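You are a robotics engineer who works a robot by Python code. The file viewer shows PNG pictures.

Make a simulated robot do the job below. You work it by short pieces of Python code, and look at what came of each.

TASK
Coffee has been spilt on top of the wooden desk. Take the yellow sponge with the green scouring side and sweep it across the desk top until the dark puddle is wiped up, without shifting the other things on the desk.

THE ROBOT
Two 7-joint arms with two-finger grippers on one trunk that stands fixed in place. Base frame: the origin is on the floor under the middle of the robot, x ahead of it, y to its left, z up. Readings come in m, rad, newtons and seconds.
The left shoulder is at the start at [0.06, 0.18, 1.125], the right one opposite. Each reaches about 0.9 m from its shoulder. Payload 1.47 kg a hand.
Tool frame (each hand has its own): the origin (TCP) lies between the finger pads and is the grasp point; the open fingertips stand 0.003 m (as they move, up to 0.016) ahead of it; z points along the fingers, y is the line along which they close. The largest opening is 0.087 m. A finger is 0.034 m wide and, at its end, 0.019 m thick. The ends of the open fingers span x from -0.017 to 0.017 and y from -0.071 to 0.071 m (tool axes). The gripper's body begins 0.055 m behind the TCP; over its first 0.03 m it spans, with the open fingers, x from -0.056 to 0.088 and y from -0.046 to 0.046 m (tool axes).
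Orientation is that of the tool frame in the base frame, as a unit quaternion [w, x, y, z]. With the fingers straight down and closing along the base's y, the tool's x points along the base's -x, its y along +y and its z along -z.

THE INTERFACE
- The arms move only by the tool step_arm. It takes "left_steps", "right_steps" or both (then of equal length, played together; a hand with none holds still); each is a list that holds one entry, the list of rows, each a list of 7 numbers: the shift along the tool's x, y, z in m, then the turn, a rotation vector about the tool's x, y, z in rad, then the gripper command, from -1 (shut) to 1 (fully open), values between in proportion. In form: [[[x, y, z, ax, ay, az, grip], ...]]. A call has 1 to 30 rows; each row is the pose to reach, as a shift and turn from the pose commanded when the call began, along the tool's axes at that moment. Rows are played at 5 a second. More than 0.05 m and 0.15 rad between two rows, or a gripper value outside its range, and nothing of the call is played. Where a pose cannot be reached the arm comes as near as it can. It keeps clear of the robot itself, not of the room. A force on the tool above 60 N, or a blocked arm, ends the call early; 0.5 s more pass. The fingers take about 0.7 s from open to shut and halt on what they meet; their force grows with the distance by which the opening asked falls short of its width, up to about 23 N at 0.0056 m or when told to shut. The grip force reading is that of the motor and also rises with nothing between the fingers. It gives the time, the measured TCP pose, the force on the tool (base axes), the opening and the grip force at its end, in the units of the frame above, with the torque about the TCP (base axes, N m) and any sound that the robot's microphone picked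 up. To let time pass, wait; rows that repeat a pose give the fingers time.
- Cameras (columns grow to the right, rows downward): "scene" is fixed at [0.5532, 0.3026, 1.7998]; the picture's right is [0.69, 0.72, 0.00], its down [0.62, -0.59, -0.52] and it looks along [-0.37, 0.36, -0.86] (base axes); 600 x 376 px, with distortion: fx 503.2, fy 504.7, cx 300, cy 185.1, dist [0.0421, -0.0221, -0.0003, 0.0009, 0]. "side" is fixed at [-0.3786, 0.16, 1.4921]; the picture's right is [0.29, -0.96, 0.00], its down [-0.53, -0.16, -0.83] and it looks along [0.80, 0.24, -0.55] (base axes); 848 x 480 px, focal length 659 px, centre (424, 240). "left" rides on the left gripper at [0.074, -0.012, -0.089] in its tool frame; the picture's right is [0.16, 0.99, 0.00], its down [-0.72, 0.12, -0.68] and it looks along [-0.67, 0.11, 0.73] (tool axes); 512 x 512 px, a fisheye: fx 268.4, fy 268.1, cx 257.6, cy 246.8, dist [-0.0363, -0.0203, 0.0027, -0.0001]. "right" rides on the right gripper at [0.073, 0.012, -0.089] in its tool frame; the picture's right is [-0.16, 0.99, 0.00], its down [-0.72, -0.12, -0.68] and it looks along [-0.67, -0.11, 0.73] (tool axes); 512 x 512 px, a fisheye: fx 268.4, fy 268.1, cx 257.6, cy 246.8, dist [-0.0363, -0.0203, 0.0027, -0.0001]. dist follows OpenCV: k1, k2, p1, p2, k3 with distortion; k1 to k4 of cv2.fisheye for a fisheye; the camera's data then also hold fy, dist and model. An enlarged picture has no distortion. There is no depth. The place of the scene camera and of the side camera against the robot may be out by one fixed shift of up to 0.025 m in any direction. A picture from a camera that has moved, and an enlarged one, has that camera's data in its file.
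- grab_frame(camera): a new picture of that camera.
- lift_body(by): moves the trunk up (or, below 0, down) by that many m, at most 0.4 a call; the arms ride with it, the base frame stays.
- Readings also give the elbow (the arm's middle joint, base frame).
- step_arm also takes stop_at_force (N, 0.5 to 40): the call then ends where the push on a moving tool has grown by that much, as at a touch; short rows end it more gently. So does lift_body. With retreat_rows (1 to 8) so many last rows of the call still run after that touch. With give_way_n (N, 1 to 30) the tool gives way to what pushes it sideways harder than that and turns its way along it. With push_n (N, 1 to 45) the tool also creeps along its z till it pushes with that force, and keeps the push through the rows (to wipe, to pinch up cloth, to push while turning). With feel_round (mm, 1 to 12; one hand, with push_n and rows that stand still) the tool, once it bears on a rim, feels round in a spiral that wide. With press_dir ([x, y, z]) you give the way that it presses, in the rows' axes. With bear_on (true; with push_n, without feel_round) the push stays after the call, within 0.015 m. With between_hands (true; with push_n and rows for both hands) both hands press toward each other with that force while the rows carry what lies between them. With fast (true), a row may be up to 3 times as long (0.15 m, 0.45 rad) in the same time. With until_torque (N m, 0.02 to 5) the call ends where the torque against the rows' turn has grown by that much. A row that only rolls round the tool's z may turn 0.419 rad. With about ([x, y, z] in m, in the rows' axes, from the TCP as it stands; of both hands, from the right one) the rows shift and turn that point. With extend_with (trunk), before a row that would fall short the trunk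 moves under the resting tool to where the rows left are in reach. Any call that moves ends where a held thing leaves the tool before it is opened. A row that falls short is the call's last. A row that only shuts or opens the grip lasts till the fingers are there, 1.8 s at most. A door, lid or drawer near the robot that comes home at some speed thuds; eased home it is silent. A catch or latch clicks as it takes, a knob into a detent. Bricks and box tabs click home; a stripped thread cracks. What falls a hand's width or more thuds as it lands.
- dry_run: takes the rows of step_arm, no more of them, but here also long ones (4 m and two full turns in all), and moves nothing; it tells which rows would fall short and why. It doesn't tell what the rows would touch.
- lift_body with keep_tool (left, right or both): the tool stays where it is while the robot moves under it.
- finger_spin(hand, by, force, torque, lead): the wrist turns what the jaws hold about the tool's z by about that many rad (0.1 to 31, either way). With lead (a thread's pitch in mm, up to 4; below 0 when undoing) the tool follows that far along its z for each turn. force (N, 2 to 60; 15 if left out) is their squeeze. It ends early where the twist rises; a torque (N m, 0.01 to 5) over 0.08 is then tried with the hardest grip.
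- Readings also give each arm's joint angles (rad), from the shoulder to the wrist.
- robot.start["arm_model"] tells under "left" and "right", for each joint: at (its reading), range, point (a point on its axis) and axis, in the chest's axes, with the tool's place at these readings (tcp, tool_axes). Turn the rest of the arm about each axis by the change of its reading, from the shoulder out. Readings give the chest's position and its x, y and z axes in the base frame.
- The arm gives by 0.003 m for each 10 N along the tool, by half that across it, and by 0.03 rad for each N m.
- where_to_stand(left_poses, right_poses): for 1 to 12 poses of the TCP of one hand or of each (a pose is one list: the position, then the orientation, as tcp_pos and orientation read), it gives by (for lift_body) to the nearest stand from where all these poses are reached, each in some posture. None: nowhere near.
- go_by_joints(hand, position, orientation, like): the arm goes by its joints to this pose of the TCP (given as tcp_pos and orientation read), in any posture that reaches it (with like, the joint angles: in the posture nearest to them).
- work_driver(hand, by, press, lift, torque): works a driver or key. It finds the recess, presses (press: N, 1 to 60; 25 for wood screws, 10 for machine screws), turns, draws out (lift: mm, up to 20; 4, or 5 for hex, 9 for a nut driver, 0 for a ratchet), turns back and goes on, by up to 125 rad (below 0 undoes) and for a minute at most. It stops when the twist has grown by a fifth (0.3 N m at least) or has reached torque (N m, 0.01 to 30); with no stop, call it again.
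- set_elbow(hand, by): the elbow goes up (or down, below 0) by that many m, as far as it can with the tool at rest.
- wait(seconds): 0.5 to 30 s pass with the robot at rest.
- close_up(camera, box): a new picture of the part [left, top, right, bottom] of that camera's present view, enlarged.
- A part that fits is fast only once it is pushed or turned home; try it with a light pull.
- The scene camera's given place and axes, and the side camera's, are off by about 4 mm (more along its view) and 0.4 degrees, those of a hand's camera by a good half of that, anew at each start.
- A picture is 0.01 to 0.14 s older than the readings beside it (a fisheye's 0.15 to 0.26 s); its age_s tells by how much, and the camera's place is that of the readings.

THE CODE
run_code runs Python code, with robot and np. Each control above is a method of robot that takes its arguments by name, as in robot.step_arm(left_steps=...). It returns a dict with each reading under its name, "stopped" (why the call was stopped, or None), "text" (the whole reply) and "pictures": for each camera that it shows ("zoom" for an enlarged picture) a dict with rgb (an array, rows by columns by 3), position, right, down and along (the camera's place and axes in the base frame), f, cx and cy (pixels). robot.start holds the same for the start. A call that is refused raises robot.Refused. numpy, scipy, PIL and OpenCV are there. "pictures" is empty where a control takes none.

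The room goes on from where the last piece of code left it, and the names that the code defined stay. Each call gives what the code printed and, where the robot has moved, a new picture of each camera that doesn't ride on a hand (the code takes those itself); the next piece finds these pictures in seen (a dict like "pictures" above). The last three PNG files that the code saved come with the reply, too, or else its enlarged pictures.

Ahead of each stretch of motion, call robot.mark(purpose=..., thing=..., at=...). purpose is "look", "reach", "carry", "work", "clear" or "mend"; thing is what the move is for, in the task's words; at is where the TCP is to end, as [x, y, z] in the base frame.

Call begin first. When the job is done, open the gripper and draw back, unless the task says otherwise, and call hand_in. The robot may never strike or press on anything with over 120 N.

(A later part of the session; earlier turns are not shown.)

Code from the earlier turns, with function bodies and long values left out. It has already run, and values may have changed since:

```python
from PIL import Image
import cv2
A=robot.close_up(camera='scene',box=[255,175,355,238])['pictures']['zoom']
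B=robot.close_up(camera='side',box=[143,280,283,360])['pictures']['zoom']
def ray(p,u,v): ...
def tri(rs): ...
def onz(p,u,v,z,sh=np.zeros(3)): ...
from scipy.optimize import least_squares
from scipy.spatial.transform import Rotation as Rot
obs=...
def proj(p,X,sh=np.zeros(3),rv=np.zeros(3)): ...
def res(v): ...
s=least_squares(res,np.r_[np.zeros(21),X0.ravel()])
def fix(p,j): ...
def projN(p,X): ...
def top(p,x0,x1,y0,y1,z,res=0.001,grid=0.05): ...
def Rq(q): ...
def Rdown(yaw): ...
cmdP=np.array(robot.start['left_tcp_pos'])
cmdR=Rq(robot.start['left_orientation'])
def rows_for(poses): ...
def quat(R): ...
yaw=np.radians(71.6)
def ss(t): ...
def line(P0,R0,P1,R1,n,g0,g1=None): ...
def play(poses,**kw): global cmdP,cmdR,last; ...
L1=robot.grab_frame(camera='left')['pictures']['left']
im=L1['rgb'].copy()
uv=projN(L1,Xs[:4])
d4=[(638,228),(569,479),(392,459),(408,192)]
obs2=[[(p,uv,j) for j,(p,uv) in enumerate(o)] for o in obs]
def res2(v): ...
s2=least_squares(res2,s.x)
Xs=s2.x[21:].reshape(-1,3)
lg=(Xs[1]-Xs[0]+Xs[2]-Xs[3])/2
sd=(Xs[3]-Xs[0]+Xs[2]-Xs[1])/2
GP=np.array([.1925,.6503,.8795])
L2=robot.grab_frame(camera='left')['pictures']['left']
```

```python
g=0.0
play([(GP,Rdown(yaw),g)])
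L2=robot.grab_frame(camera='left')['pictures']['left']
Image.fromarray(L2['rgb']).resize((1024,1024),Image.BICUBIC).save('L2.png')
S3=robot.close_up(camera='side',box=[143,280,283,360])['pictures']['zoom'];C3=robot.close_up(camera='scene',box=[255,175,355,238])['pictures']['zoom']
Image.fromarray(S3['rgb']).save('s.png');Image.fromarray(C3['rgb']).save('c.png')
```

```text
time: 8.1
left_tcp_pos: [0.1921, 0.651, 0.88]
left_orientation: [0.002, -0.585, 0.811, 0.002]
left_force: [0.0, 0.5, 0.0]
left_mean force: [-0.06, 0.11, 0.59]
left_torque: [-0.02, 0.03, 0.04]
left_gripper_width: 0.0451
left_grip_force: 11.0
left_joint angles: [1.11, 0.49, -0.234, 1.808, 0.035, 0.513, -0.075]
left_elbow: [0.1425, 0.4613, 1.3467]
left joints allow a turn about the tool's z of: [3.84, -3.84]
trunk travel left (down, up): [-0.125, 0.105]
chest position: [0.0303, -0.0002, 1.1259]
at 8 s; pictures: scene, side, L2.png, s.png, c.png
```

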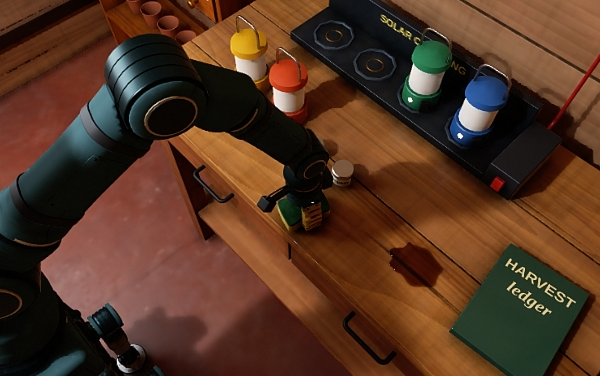

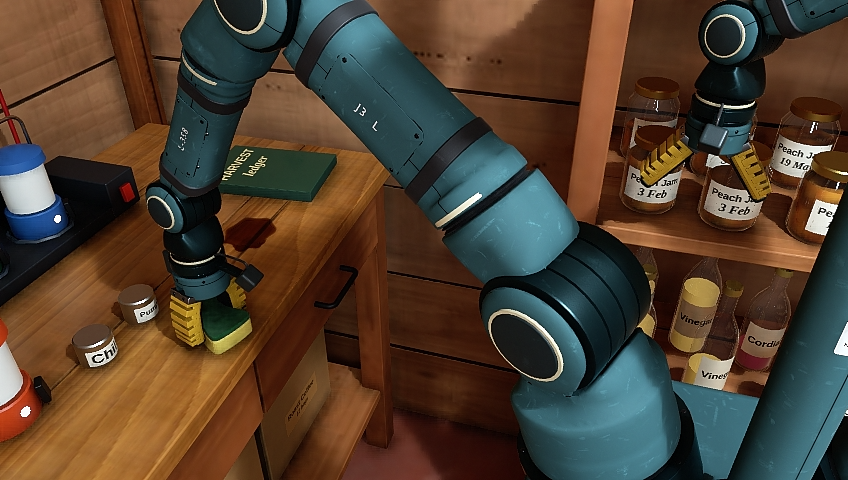

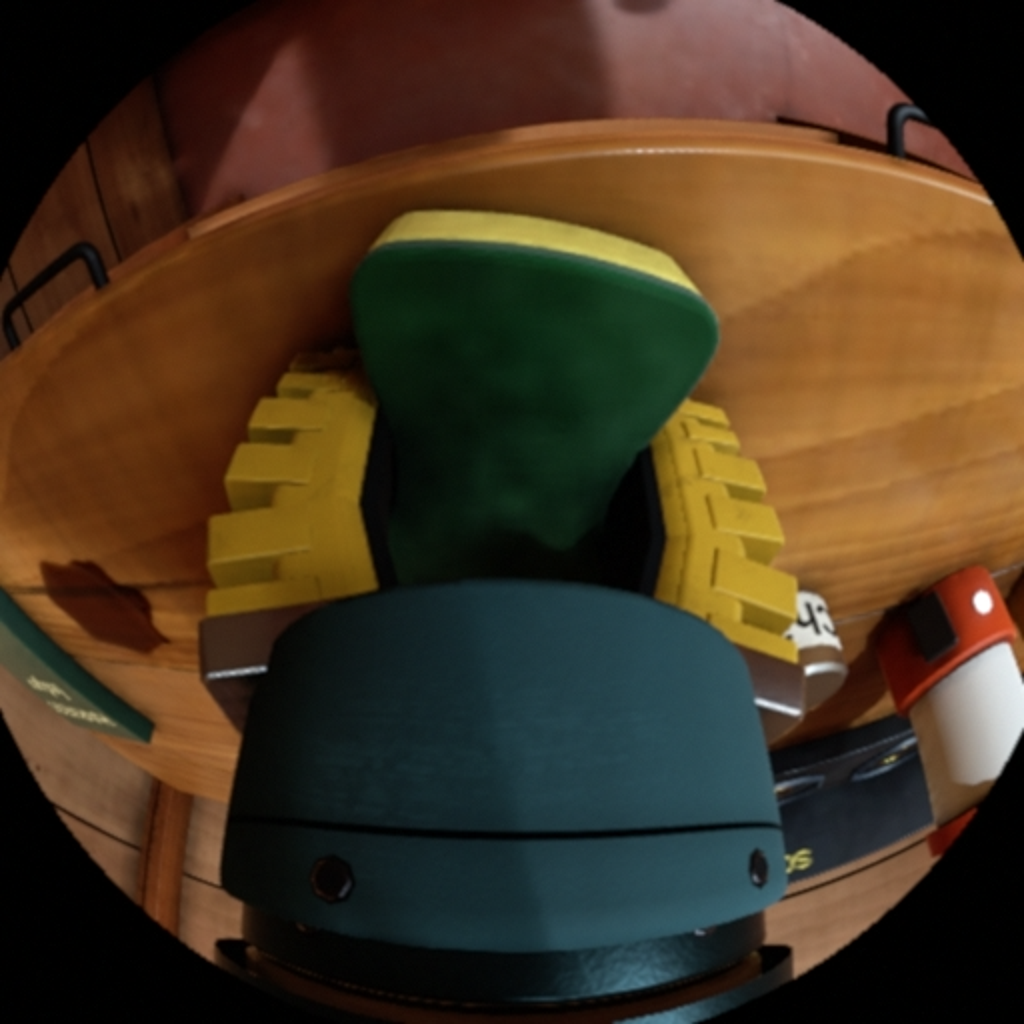

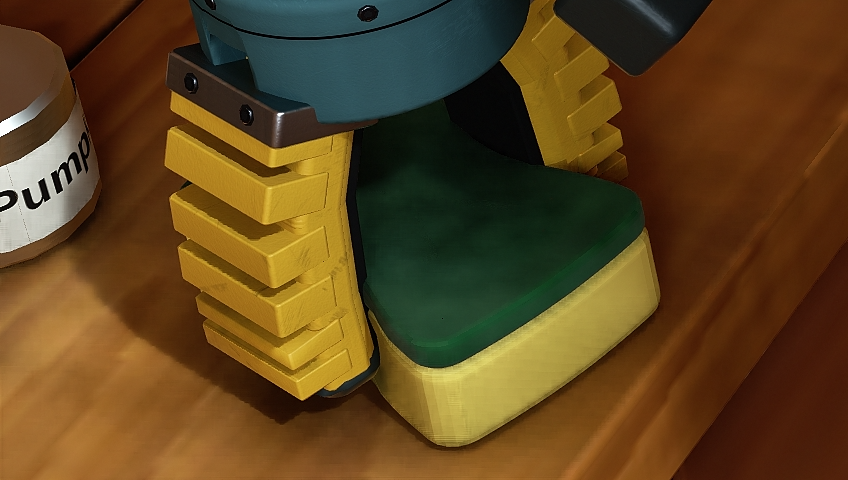

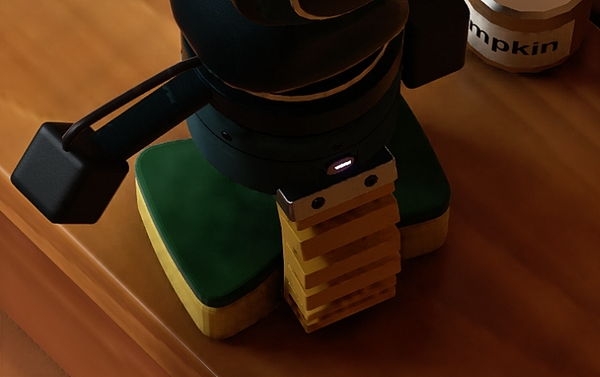

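```python
W0=np.array([.330,.7295,.8785]);RW=Rdown(np.pi/2)
robot.mark(purpose='carry',thing='yellow sponge with the green scouring side',at=W0.tolist())
def arc(P0,R0,P1,R1,h,n,g):
    P0=np.array(P0);P1=np.array(P1);up=np.array([0,0,h/.75]);rv=(R0.inv()*R1).as_rotvec();out=[]
    for k in range(1,n+1):
        t=.5*(k/n)+.5*ss(k/n)
        P=(1-t)**3*P0+3*(1-t)**2*t*(P0+up)+3*(1-t)*t*t*(P1+up)+t**3*P1
        out.append((P,R0*Rot.from_rotvec(rv*ss(t)),g))
    return out
play(arc(cmdP,cmdR,W0,RW,.03,11,g))
L2=robot.grab_frame(camera='left')['pictures']['left']
Image.fromarray(L2['rgb']).resize((1024,1024),Image.BICUBIC).save('L2.png')
S3=robot.close_up(camera='side',box=[140,205,310,301])['pictures']['zoom'];C3=robot.close_up(camera='scene',box=[330,205,470,293])['pictures']['zoom']
Image.fromarray(S3['rgb']).save('s.png');Image.fromarray(C3['rgb']).save('c.png')
print(robot.dry_run(left_steps=[rows_for([([.465,.7295,.876],RW,g),([.465,.742,.876],RW,g),([.34,.742,.876],RW,g)])])['text'])
```

```text
time: 10.3
left_tcp_pos: [0.3112, 0.7192, 0.9001]
left_orientation: [0.0, -0.693, 0.721, 0.0]
left_force: [-0.2, 0.2, -0.1]
left_torque: [-0.01, 0.0, 0.0]
left_gripper_width: 0.0451
left_grip_force: 3.9
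left_joint angles: [0.946, 0.689, -0.288, 1.332, 0.054, 0.819, 0.358]
left_elbow: [0.2006, 0.4751, 1.2936]
left joints allow a turn about the tool's z of: [3.84, -3.142]
trunk travel left (down, up): [-0.125, 0.105]
chest position: [0.0298, 0.0001, 1.1259]
stopped in row 9 (left hand): the held thing left the tool; the commanded pose is now the measured one
every row is in reach
at 10 s; pictures: scene, side, L2.png, s.png, c.png
```

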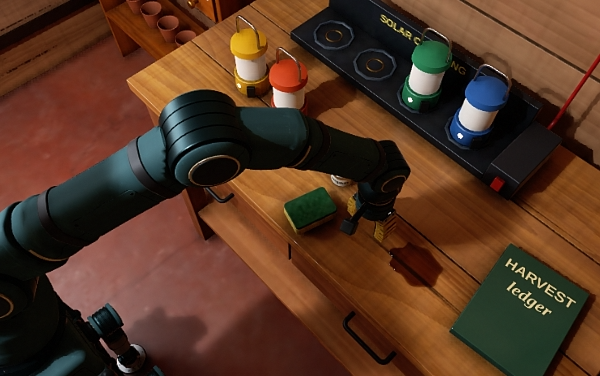

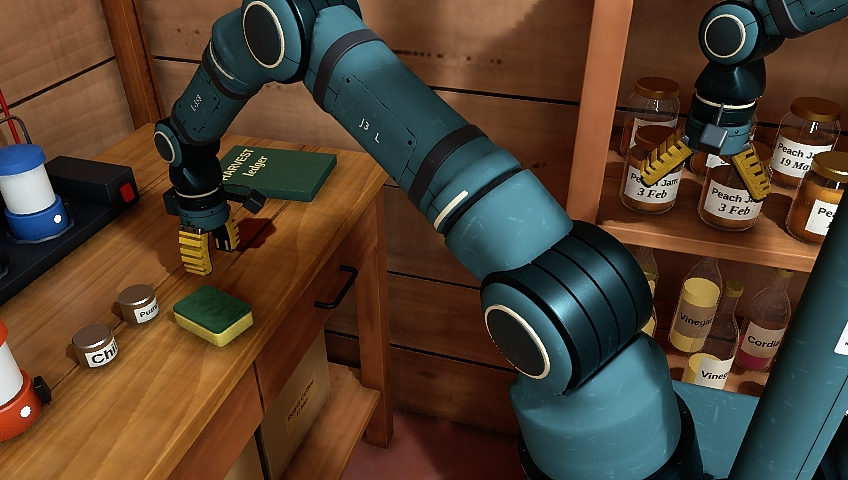

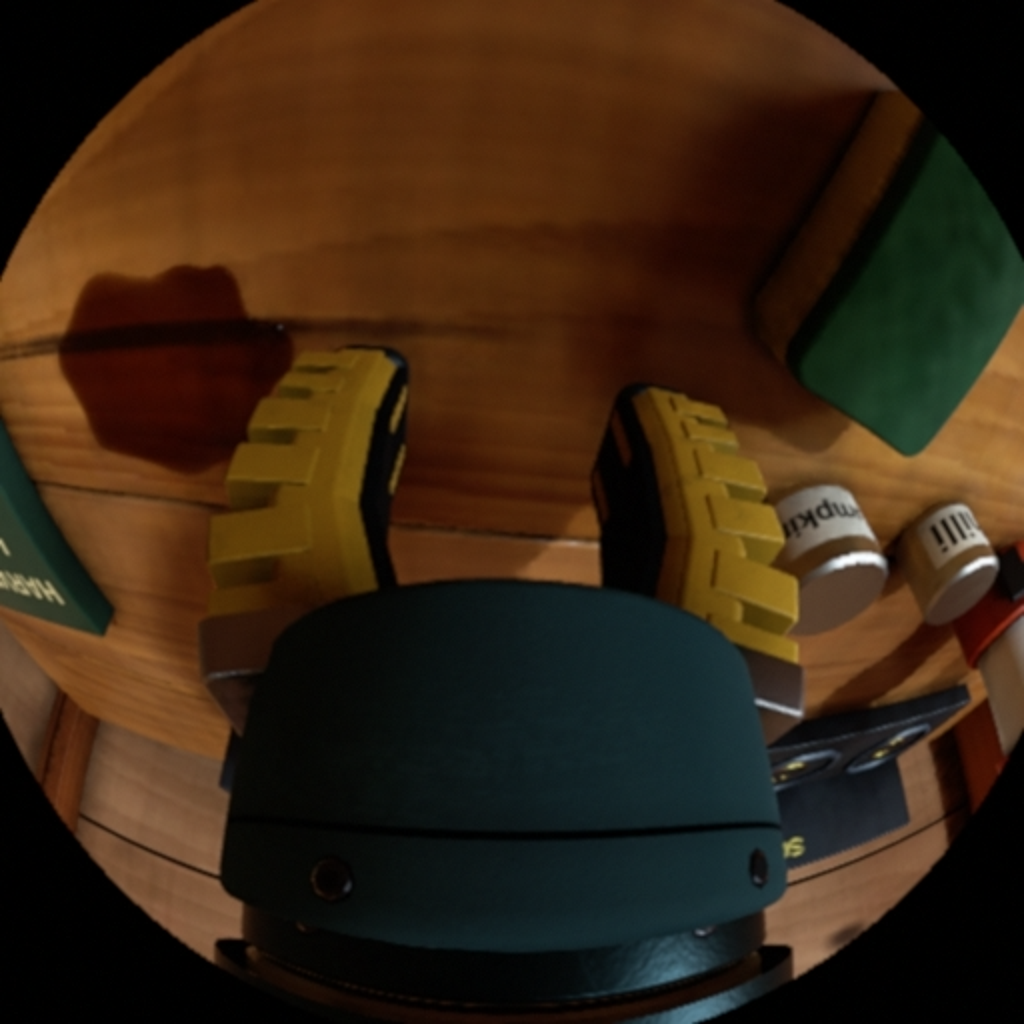

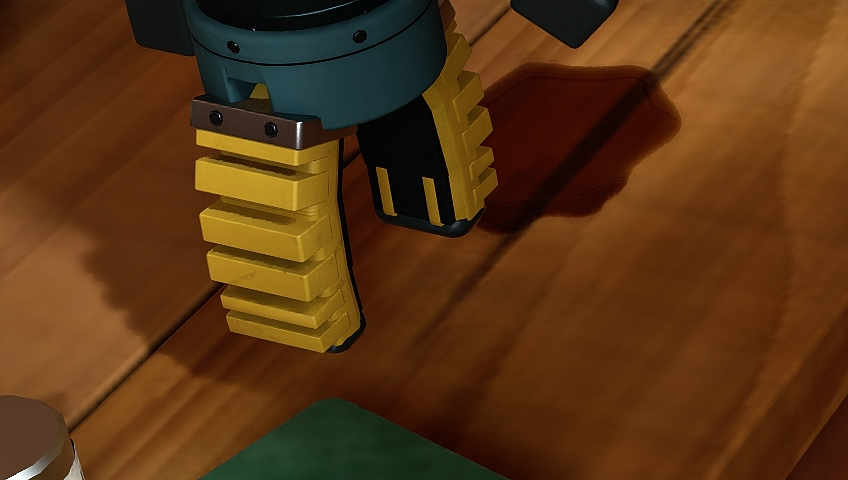

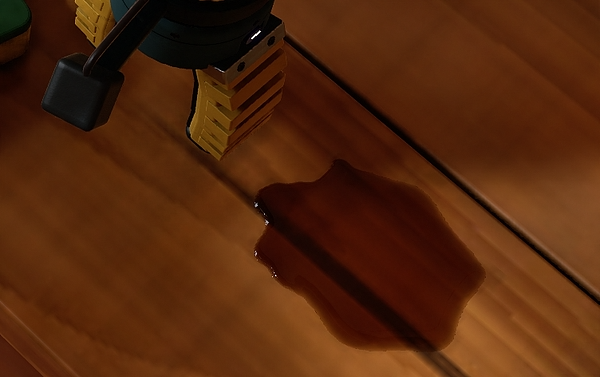

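```python
A2=robot.close_up(camera='scene',box=[255,175,355,238])['pictures']['zoom']
B2=robot.close_up(camera='side',box=[143,275,283,355])['pictures']['zoom']
t1=top(fix(A2,0),.13,.27,.58,.73,.890,res=.00025,grid=.02);t2=top(fix(B2,1),.13,.27,.58,.73,.890,res=.00025,grid=.02)
Image.fromarray(np.hstack([t1,t2])).save('t.png')
def rect(p,j):
    t=top(fix(p,j),.13,.27,.58,.73,.8885,res=.00025,grid=0).astype(int)
    m=((t[...,1]>t[...,0]+2)).astype(np.uint8)
    cs=max(cv2.findContours(m,cv2.RETR_EXTERNAL,cv2.CHAIN_APPROX_NONE)[0],key=cv2.contourArea)
    (u,v),(w,h),an=cv2.minAreaRect(cs);return round(.13+u*.00025,4),round(.73-v*.00025,4),round(w*.00025,4),round(h*.00025,4),an
print(rect(A,0),rect(B,1));print(rect(A2,0),rect(B2,1))
```

```text
(0.1916, 0.6506, 0.0647, 0.0948, 18.53424644470215) (0.1906, 0.6498, 0.0678, 0.1008, 18.68735122680664)
(0.2036, 0.6574, 0.0645, 0.095, 16.189208984375) (0.2027, 0.6565, 0.0682, 0.1006, 16.342884063720703)
at 10 s; pictures: t.png
```

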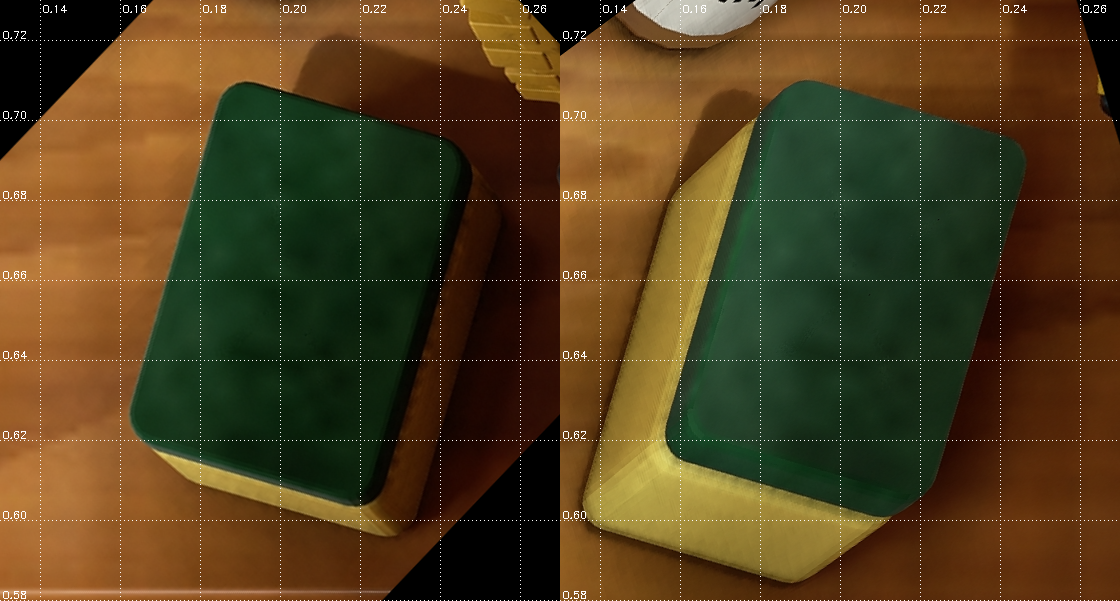

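```python
GP2=np.array([.2045,.6568,.880]);yaw2=np.radians(73.9)
robot.mark(purpose='mend',thing='yellow sponge with the green scouring side',at=GP2.tolist())
ps=arc(cmdP,cmdR,GP2,Rdown(yaw2),.052,13,0)
ps=[(P,R,min(1,(k+1)/6)) for k,(P,R,_) in enumerate(ps)]
ps=ps[:-1]+[(GP2+[0,0,.005],Rdown(yaw2),1),(GP2,Rdown(yaw2),1)]
g=-1
play(ps+[(GP2,Rdown(yaw2),g)])
L2=robot.grab_frame(camera='left')['pictures']['left']
Image.fromarray(L2['rgb']).resize((1024,1024),Image.BICUBIC).save('L2.png')
S3=robot.close_up(camera='side',box=[143,275,283,355])['pictures']['zoom'];C3=robot.close_up(camera='scene',box=[255,175,355,238])['pictures']['zoom']
Image.fromarray(S3['rgb']).save('s.png');Image.fromarray(C3['rgb']).save('c.png')
```

```text
time: 15.2
left_tcp_pos: [0.2036, 0.6583, 0.8796]
left_orientation: [0.001, -0.601, 0.8, -0.001]
left_force: [-0.1, -0.6, 0.7]
left_torque: [0.01, 0.02, 0.0]
left_gripper_width: 0.0279
left_grip_force: 16.2
left_joint angles: [1.093, 0.511, -0.237, 1.768, 0.035, 0.536, -0.021]
left_elbow: [0.1478, 0.4613, 1.3435]
left joints allow a turn about the tool's z of: [3.84, -3.84]
trunk travel left (down, up): [-0.125, 0.105]
chest position: [0.0299, 0.0003, 1.1259]
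at 15 s; pictures: scene, side, L2.png, s.png, c.png
```

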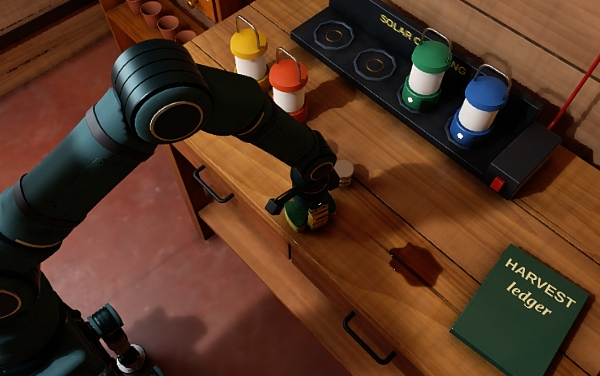

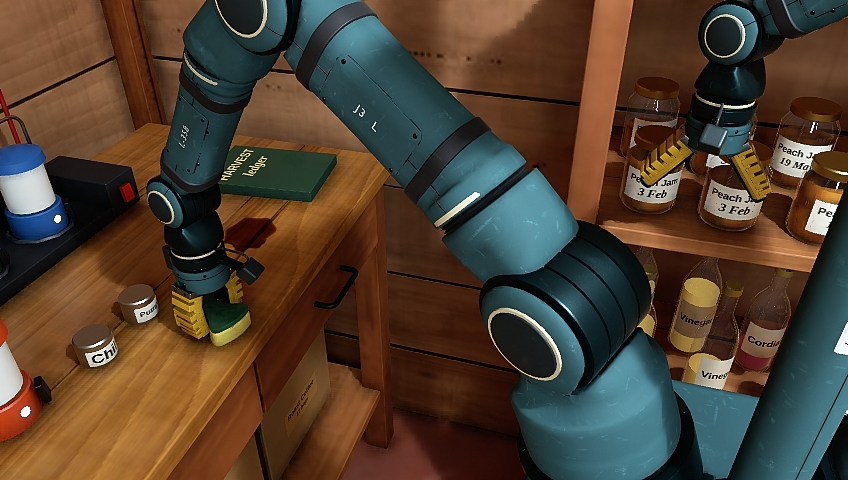

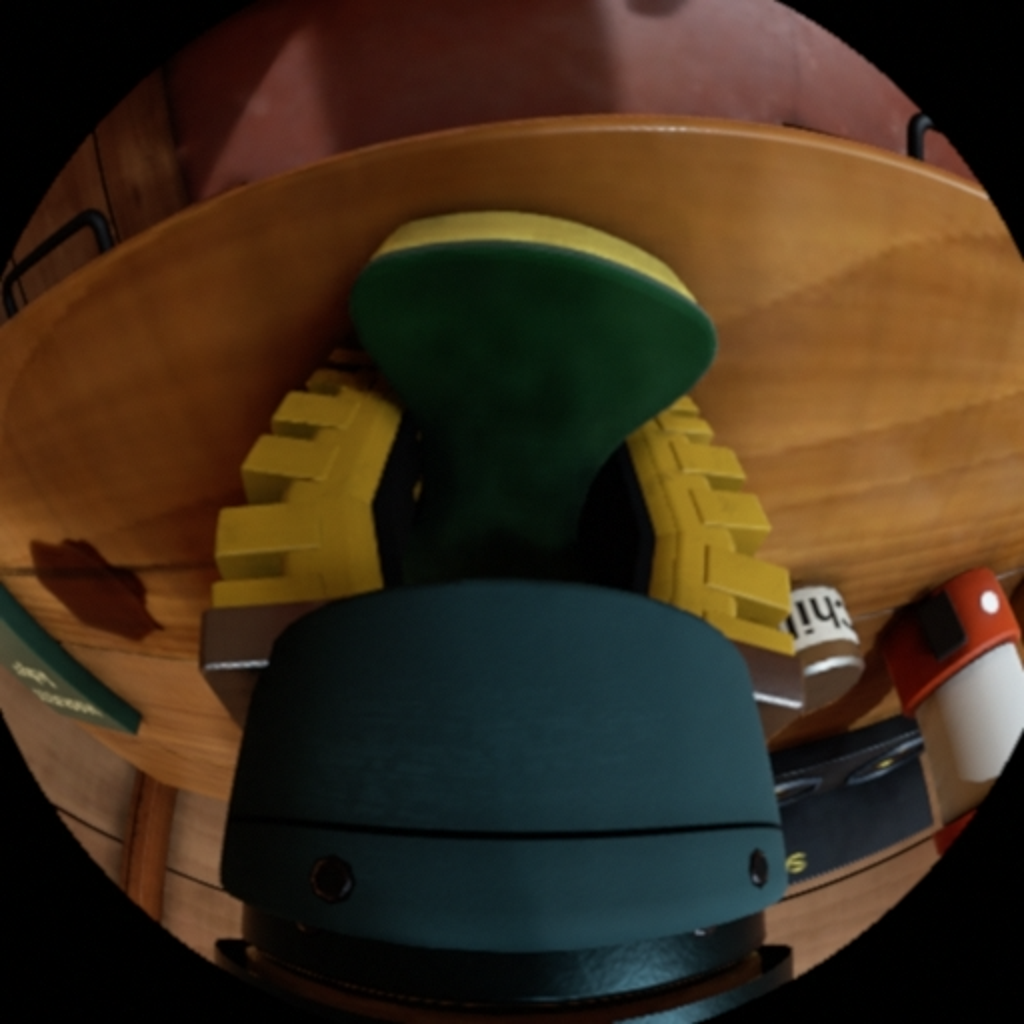

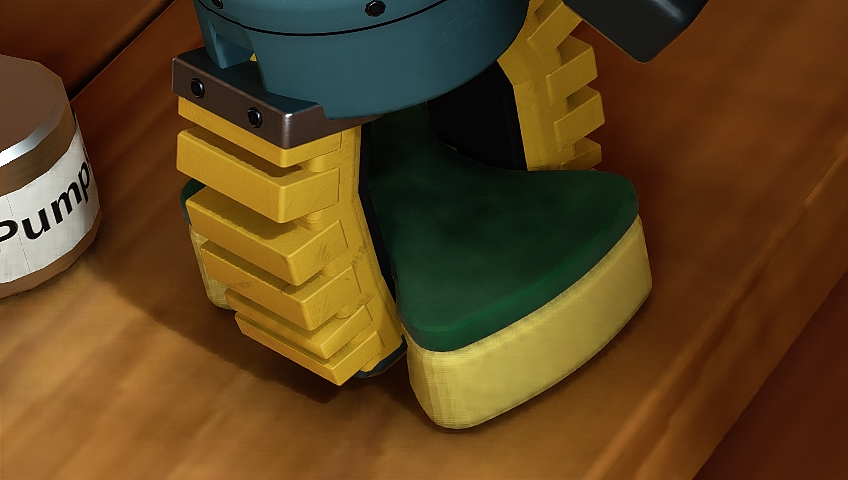

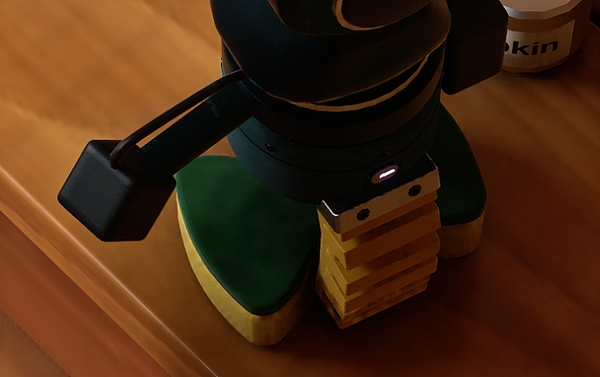

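```python
W0=np.array([.330,.7295,.8795])
robot.mark(purpose='carry',thing='yellow sponge with the green scouring side',at=W0.tolist())
play(arc(cmdP,cmdR,W0,RW,.02,10,g))
def look():
    global L2,S3,C3
    L2=robot.grab_frame(camera='left')['pictures']['left']
    Image.fromarray(L2['rgb']).resize((1024,1024),Image.BICUBIC).save('L2.png')
    S3=robot.close_up(camera='side',box=[150,195,330,297])['pictures']['zoom'];C3=robot.close_up(camera='scene',box=[330,205,480,299])['pictures']['zoom']
    Image.fromarray(S3['rgb']).save('s.png');Image.fromarray(C3['rgb']).save('c.png')
look()
```

```text
time: 17.6
left_tcp_pos: [0.3295, 0.7307, 0.8788]
left_orientation: [0.002, -0.707, 0.708, -0.002]
left_force: [-0.3, 0.0, -0.3]
left_torque: [-0.02, -0.01, -0.02]
left_gripper_width: 0.0202
left_grip_force: 22.0
left_joint angles: [0.929, 0.775, -0.316, 1.23, 0.101, 0.838, 0.391]
left_elbow: [0.2198, 0.4765, 1.2687]
left joints allow a turn about the tool's z of: [3.84, -2.967]
trunk travel left (down, up): [-0.125, 0.105]
chest position: [0.0299, 0.0003, 1.1259]
at 18 s; pictures: scene, side, L2.png, s.png, c.png
```

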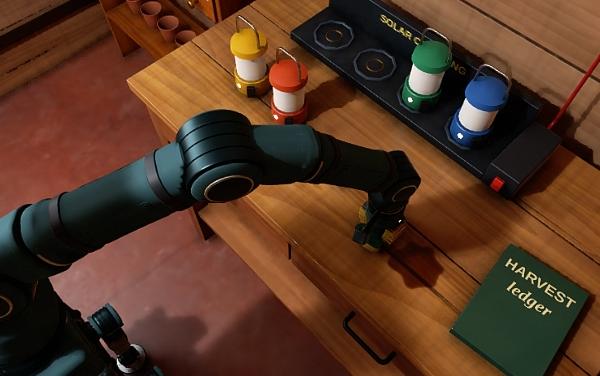

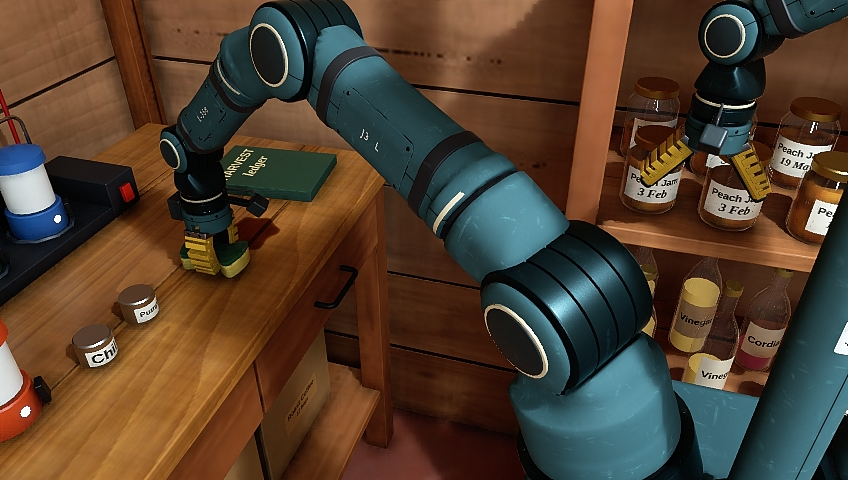

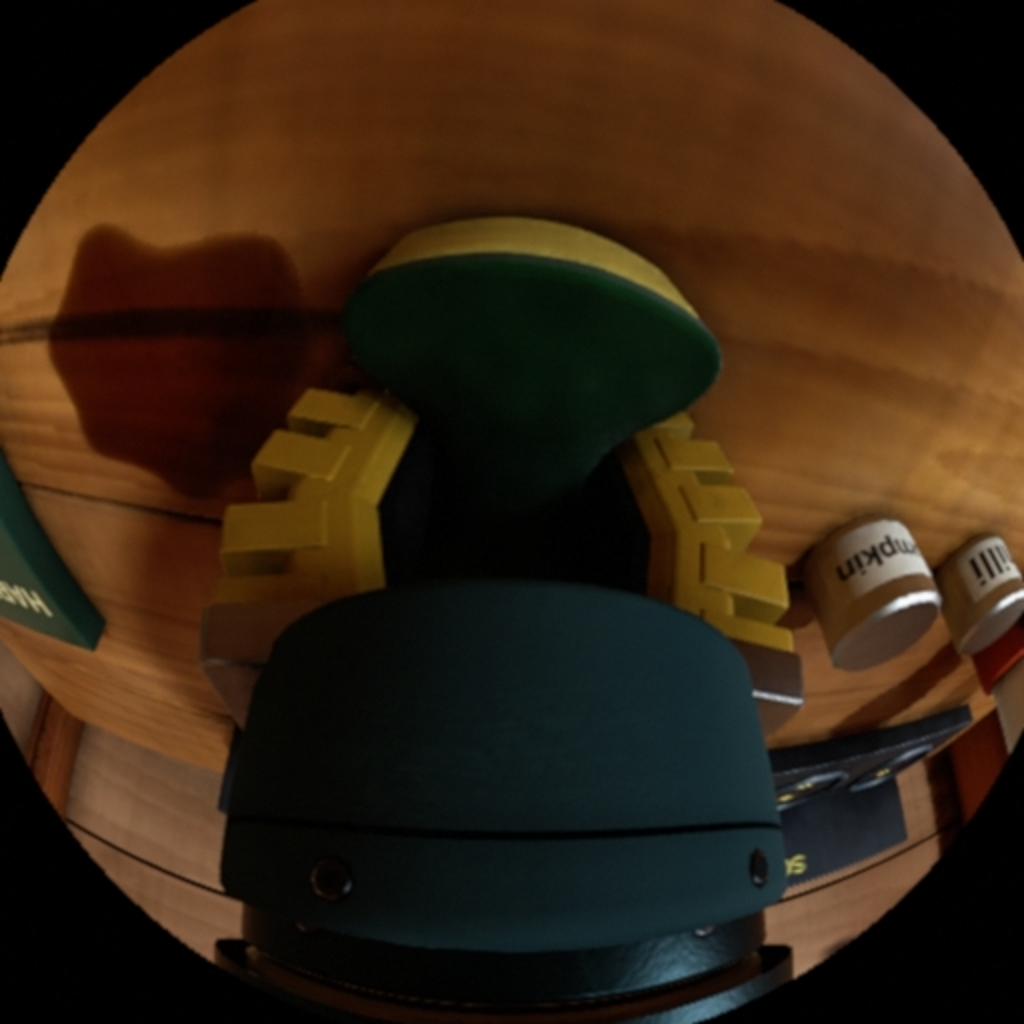

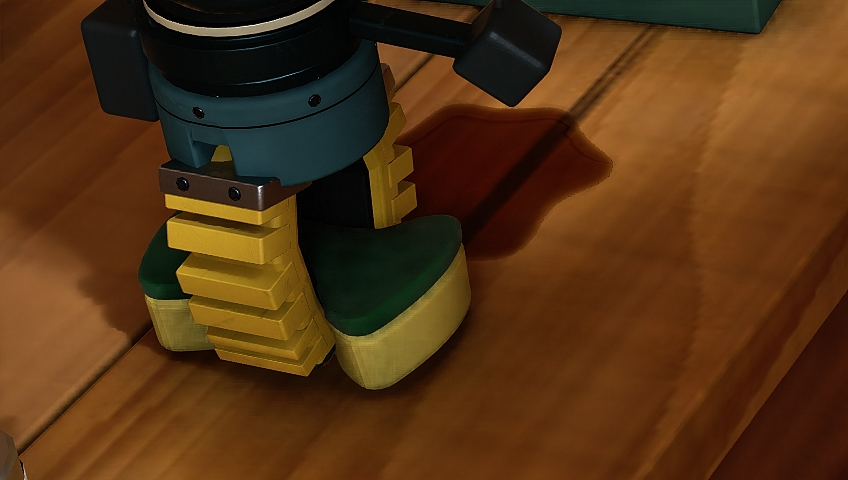

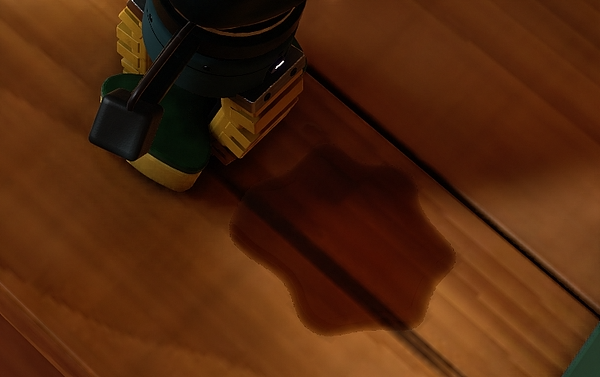

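```python
W1=np.array([.468,.7295,.8795])
robot.mark(purpose='work',thing='dark puddle of coffee on the desk top',at=W1.tolist())
n=16
ps=[(cmdP+(W1-cmdP)*(.4*k/n+.6*ss(k/n)),RW,g) for k in range(1,n+1)]
play(ps,push_n=4)
look()
```

```text
time: 21.2
left_tcp_pos: [0.4677, 0.7295, 0.8753]
left_orientation: [0.0, -0.706, 0.708, 0.0]
left_force: [-2.3, 0.3, 3.6]
left_torque: [-0.02, 0.12, -0.03]
left_gripper_width: 0.0212
left_grip_force: 22.7
left_joint angles: [0.819, 1.079, -0.333, 0.649, 0.096, 1.15, 0.606]
left_elbow: [0.2805, 0.4672, 1.1724]
left joints allow a turn about the tool's z of: [3.84, -2.618]
trunk travel left (down, up): [-0.125, 0.105]
chest position: [0.0296, 0.0002, 1.1259]
at 21 s; pictures: scene, side, L2.png, s.png, c.png
```

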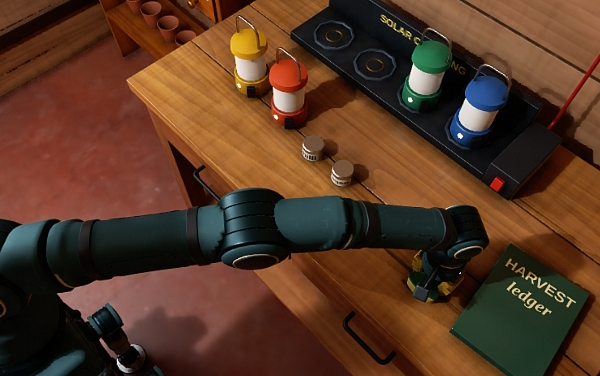

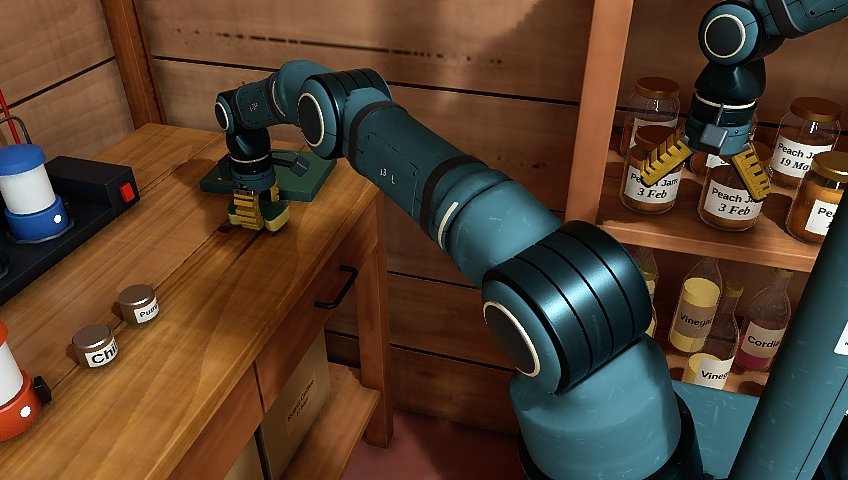

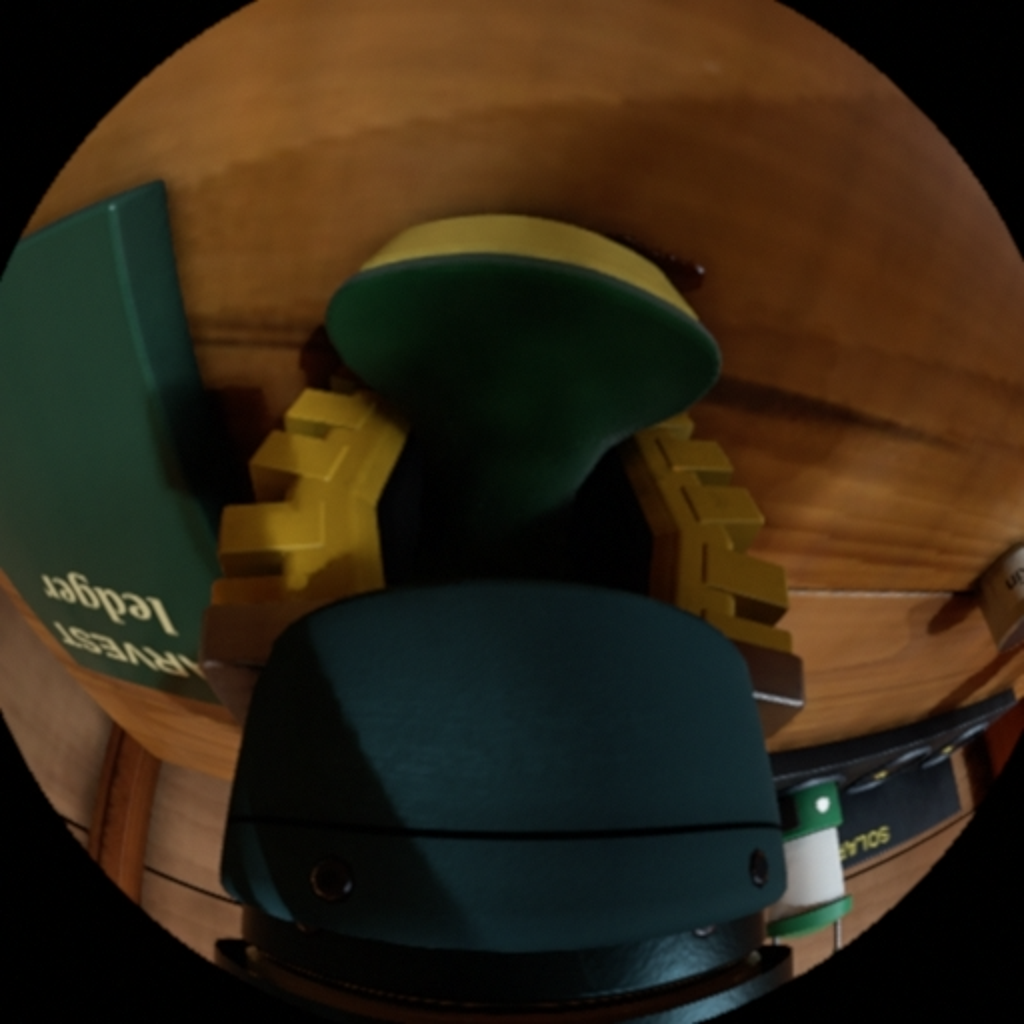

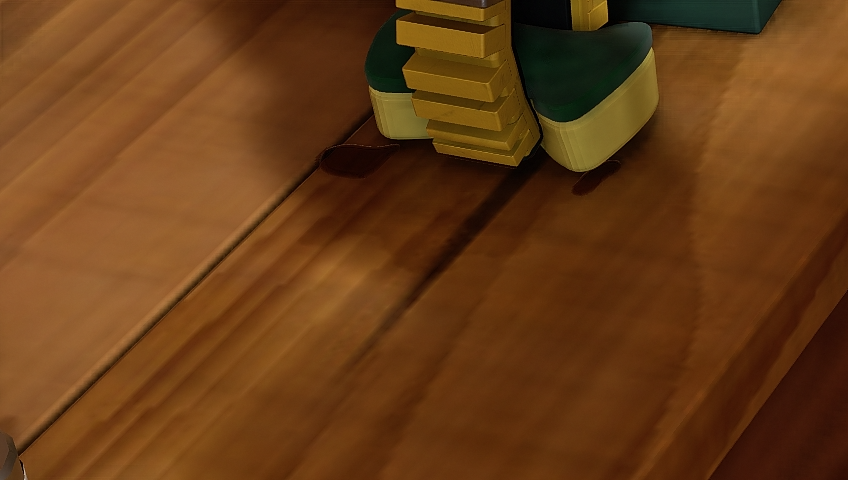

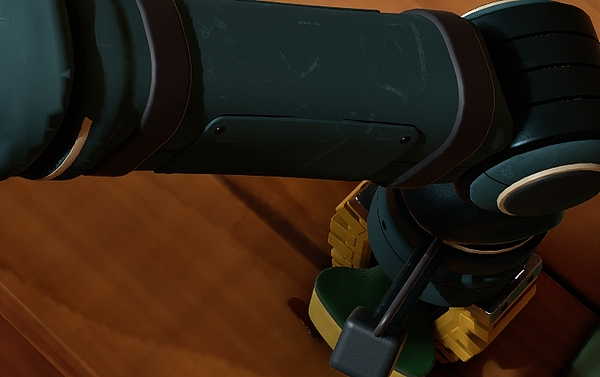

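```python
Sf=fix(S3,1)
for uv in [(320,160),(350,177),(398,146),(335,146),(575,192),(618,161)]:print(onz(Sf,*uv,.860))
for uv in [(302,355),(320,328),(305,385),(700,275),(630,240),(163,182),(205,390),(235,400),(262,395)]:print('L',onz(L2,uv[0]/2,uv[1]/2,.860))
Z=robot.close_up(camera='left',box=[80,130,200,250])['pictures']['zoom']
Image.fromarray((255*(Z['rgb']/255.)**.55).astype(np.uint8)).resize((1024,1024),Image.BICUBIC).save('z.png')
Z=robot.close_up(camera='scene',box=[390,250,490,313])['pictures']['zoom']
Image.fromarray((255*(Z['rgb']/255.)**.6).astype(np.uint8)).save('z2.png')
for P in ([.485,.7295],[.47,.755],[.45,.76],[.43,.77],[.48,.745]):
    print(P,robot.dry_run(left_steps=[rows_for([(P+[.875],RW,g)])])['text'])
```

```text
[0.4219 0.7867 0.86  ]
[0.415  0.7701 0.86  ]
[0.4387 0.7642 0.86  ]
[0.4319 0.7866 0.86  ]
[0.4297 0.6867 0.86  ]
[0.4529 0.6813 0.86  ]
L [0.5195 0.7165 0.86  ]
L [0.5147 0.7091 0.86  ]
L [0.5192 0.7248 0.86  ]
L [0.4354 0.684  0.86  ]
L [0.4521 0.6802 0.86  ]
L [0.555  0.6716 0.86  ]
L [0.5488 0.7284 0.86  ]
L [0.5398 0.731  0.86  ]
L [0.5314 0.7288 0.86  ]
[0.485, 0.7295] every row is in reach
[0.47, 0.755] left hand would fall short: row 1 (row 1: the arm is stretched; short by 0.006 m and 0.0 rad; no clear posture reaches the last pose from here; it does with the tool turned by [0.524, 0.0, 0.0] rad about the base axes; with extend_with the robot looks for a place from which the rows are in reach)
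[0.45, 0.76] every row is in reach
[0.43, 0.77] every row is in reach
[0.48, 0.745] left hand would fall short: row 1 (row 1: the arm is stretched; short by 0.003 m and 0.0 rad; the last pose is in reach with the trunk moved by -0.05 m; with extend_with the robot looks for a place from which the rows are in reach)
at 21 s; pictures: scene, side, z.png, z2.png
```

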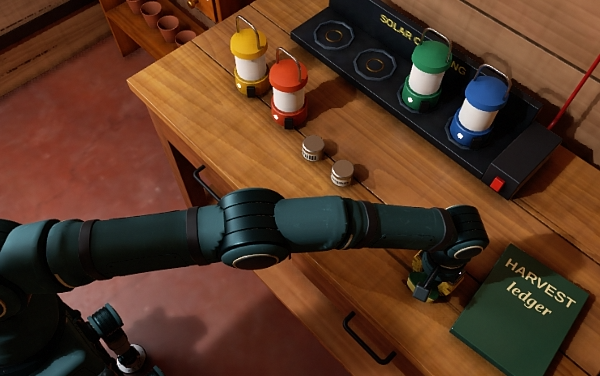

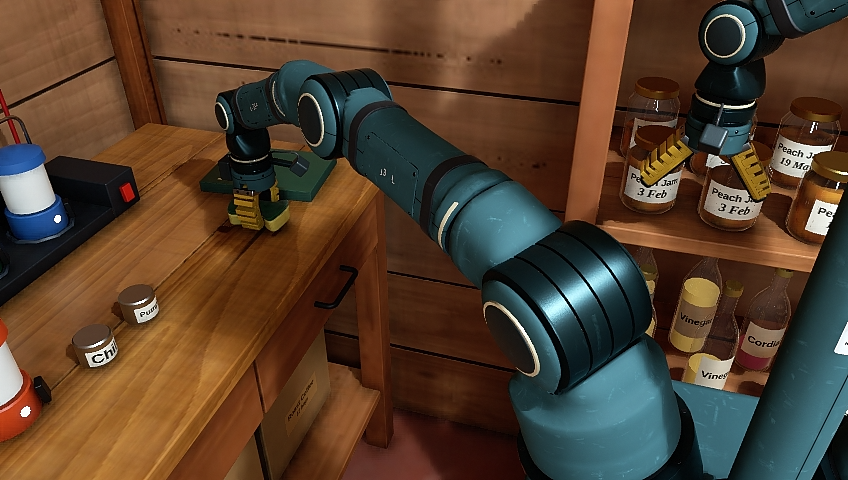

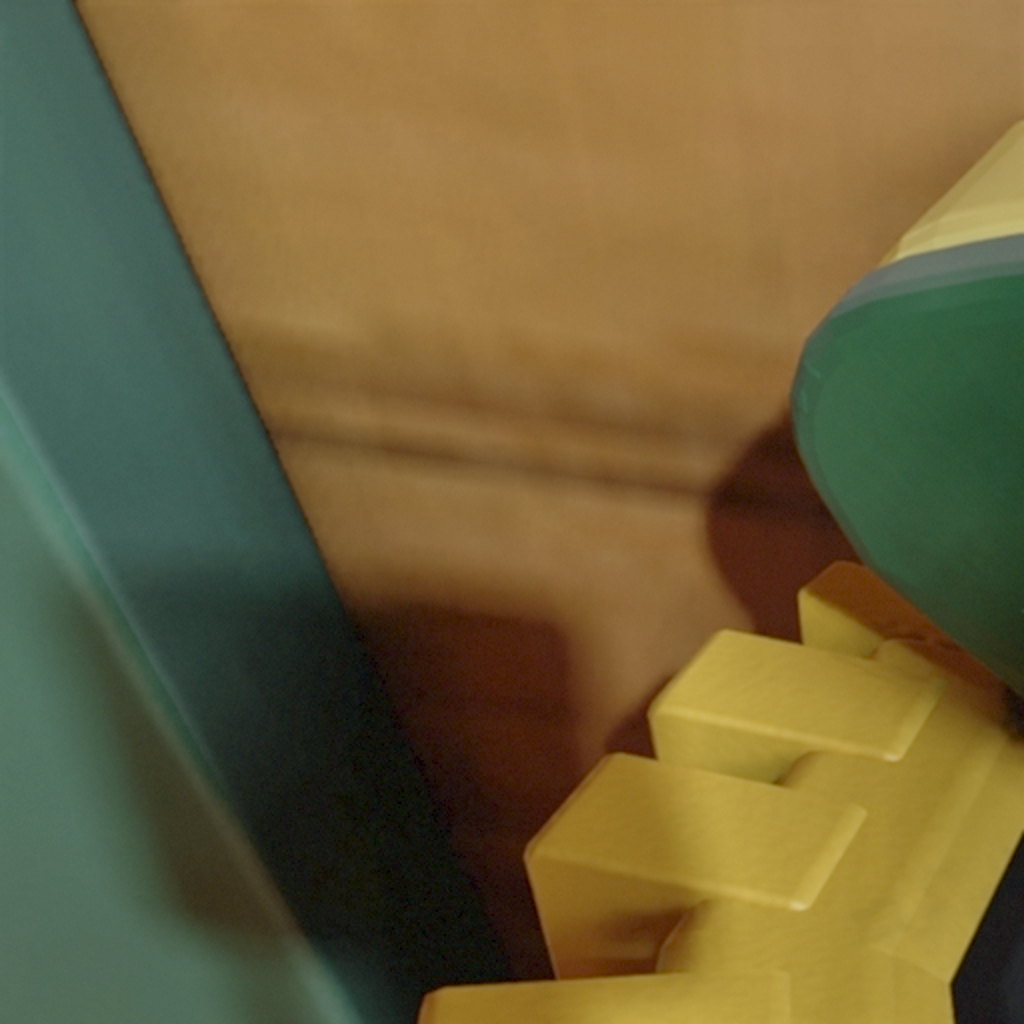

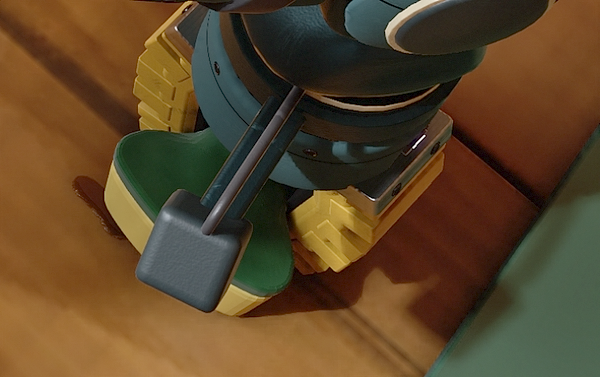

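```python
from scipy.interpolate import CubicSpline
def curve(pts,n):
    pts=np.array(pts,float);d=np.r_[0,np.cumsum(np.linalg.norm(np.diff(pts,axis=0),axis=1))]
    cs=CubicSpline(d,pts,bc_type='natural')
    w=np.minimum(1,np.minimum(np.arange(1,n+1),np.arange(n,0,-1))/3);u=np.cumsum(w)/w.sum()
    return cs(u*d[-1])
xy=curve([cmdP[:2],(.475,.712),(.458,.700),(.425,.699),(.39,.703),(.366,.73),(.388,.758),(.428,.759),(.453,.745),(.435,.733),(.39,.731),(.32,.725)],30)
robot.mark(purpose='work',thing='dark puddle of coffee on the desk top',at=[.32,.725,.875])
play([(np.r_[p,cmdP[2]],RW,g) for p in xy],push_n=4)
look()
```

```text
time: 27.7
left_tcp_pos: [0.3212, 0.7259, 0.8746]
left_orientation: [-0.003, 0.707, -0.707, 0.003]
left_force: [2.5, 1.1, 2.9]
left_torque: [0.04, -0.06, 0.05]
left_gripper_width: 0.0101
left_grip_force: 19.1
left_joint angles: [0.932, 0.763, -0.321, 1.276, 0.11, 0.808, 0.374]
left_elbow: [0.2155, 0.4791, 1.2724]
left joints allow a turn about the tool's z of: [3.84, -3.142]
trunk travel left (down, up): [-0.125, 0.105]
chest position: [0.03, 0.0001, 1.1259]
at 28 s; pictures: scene, side, L2.png, s.png, c.png
```

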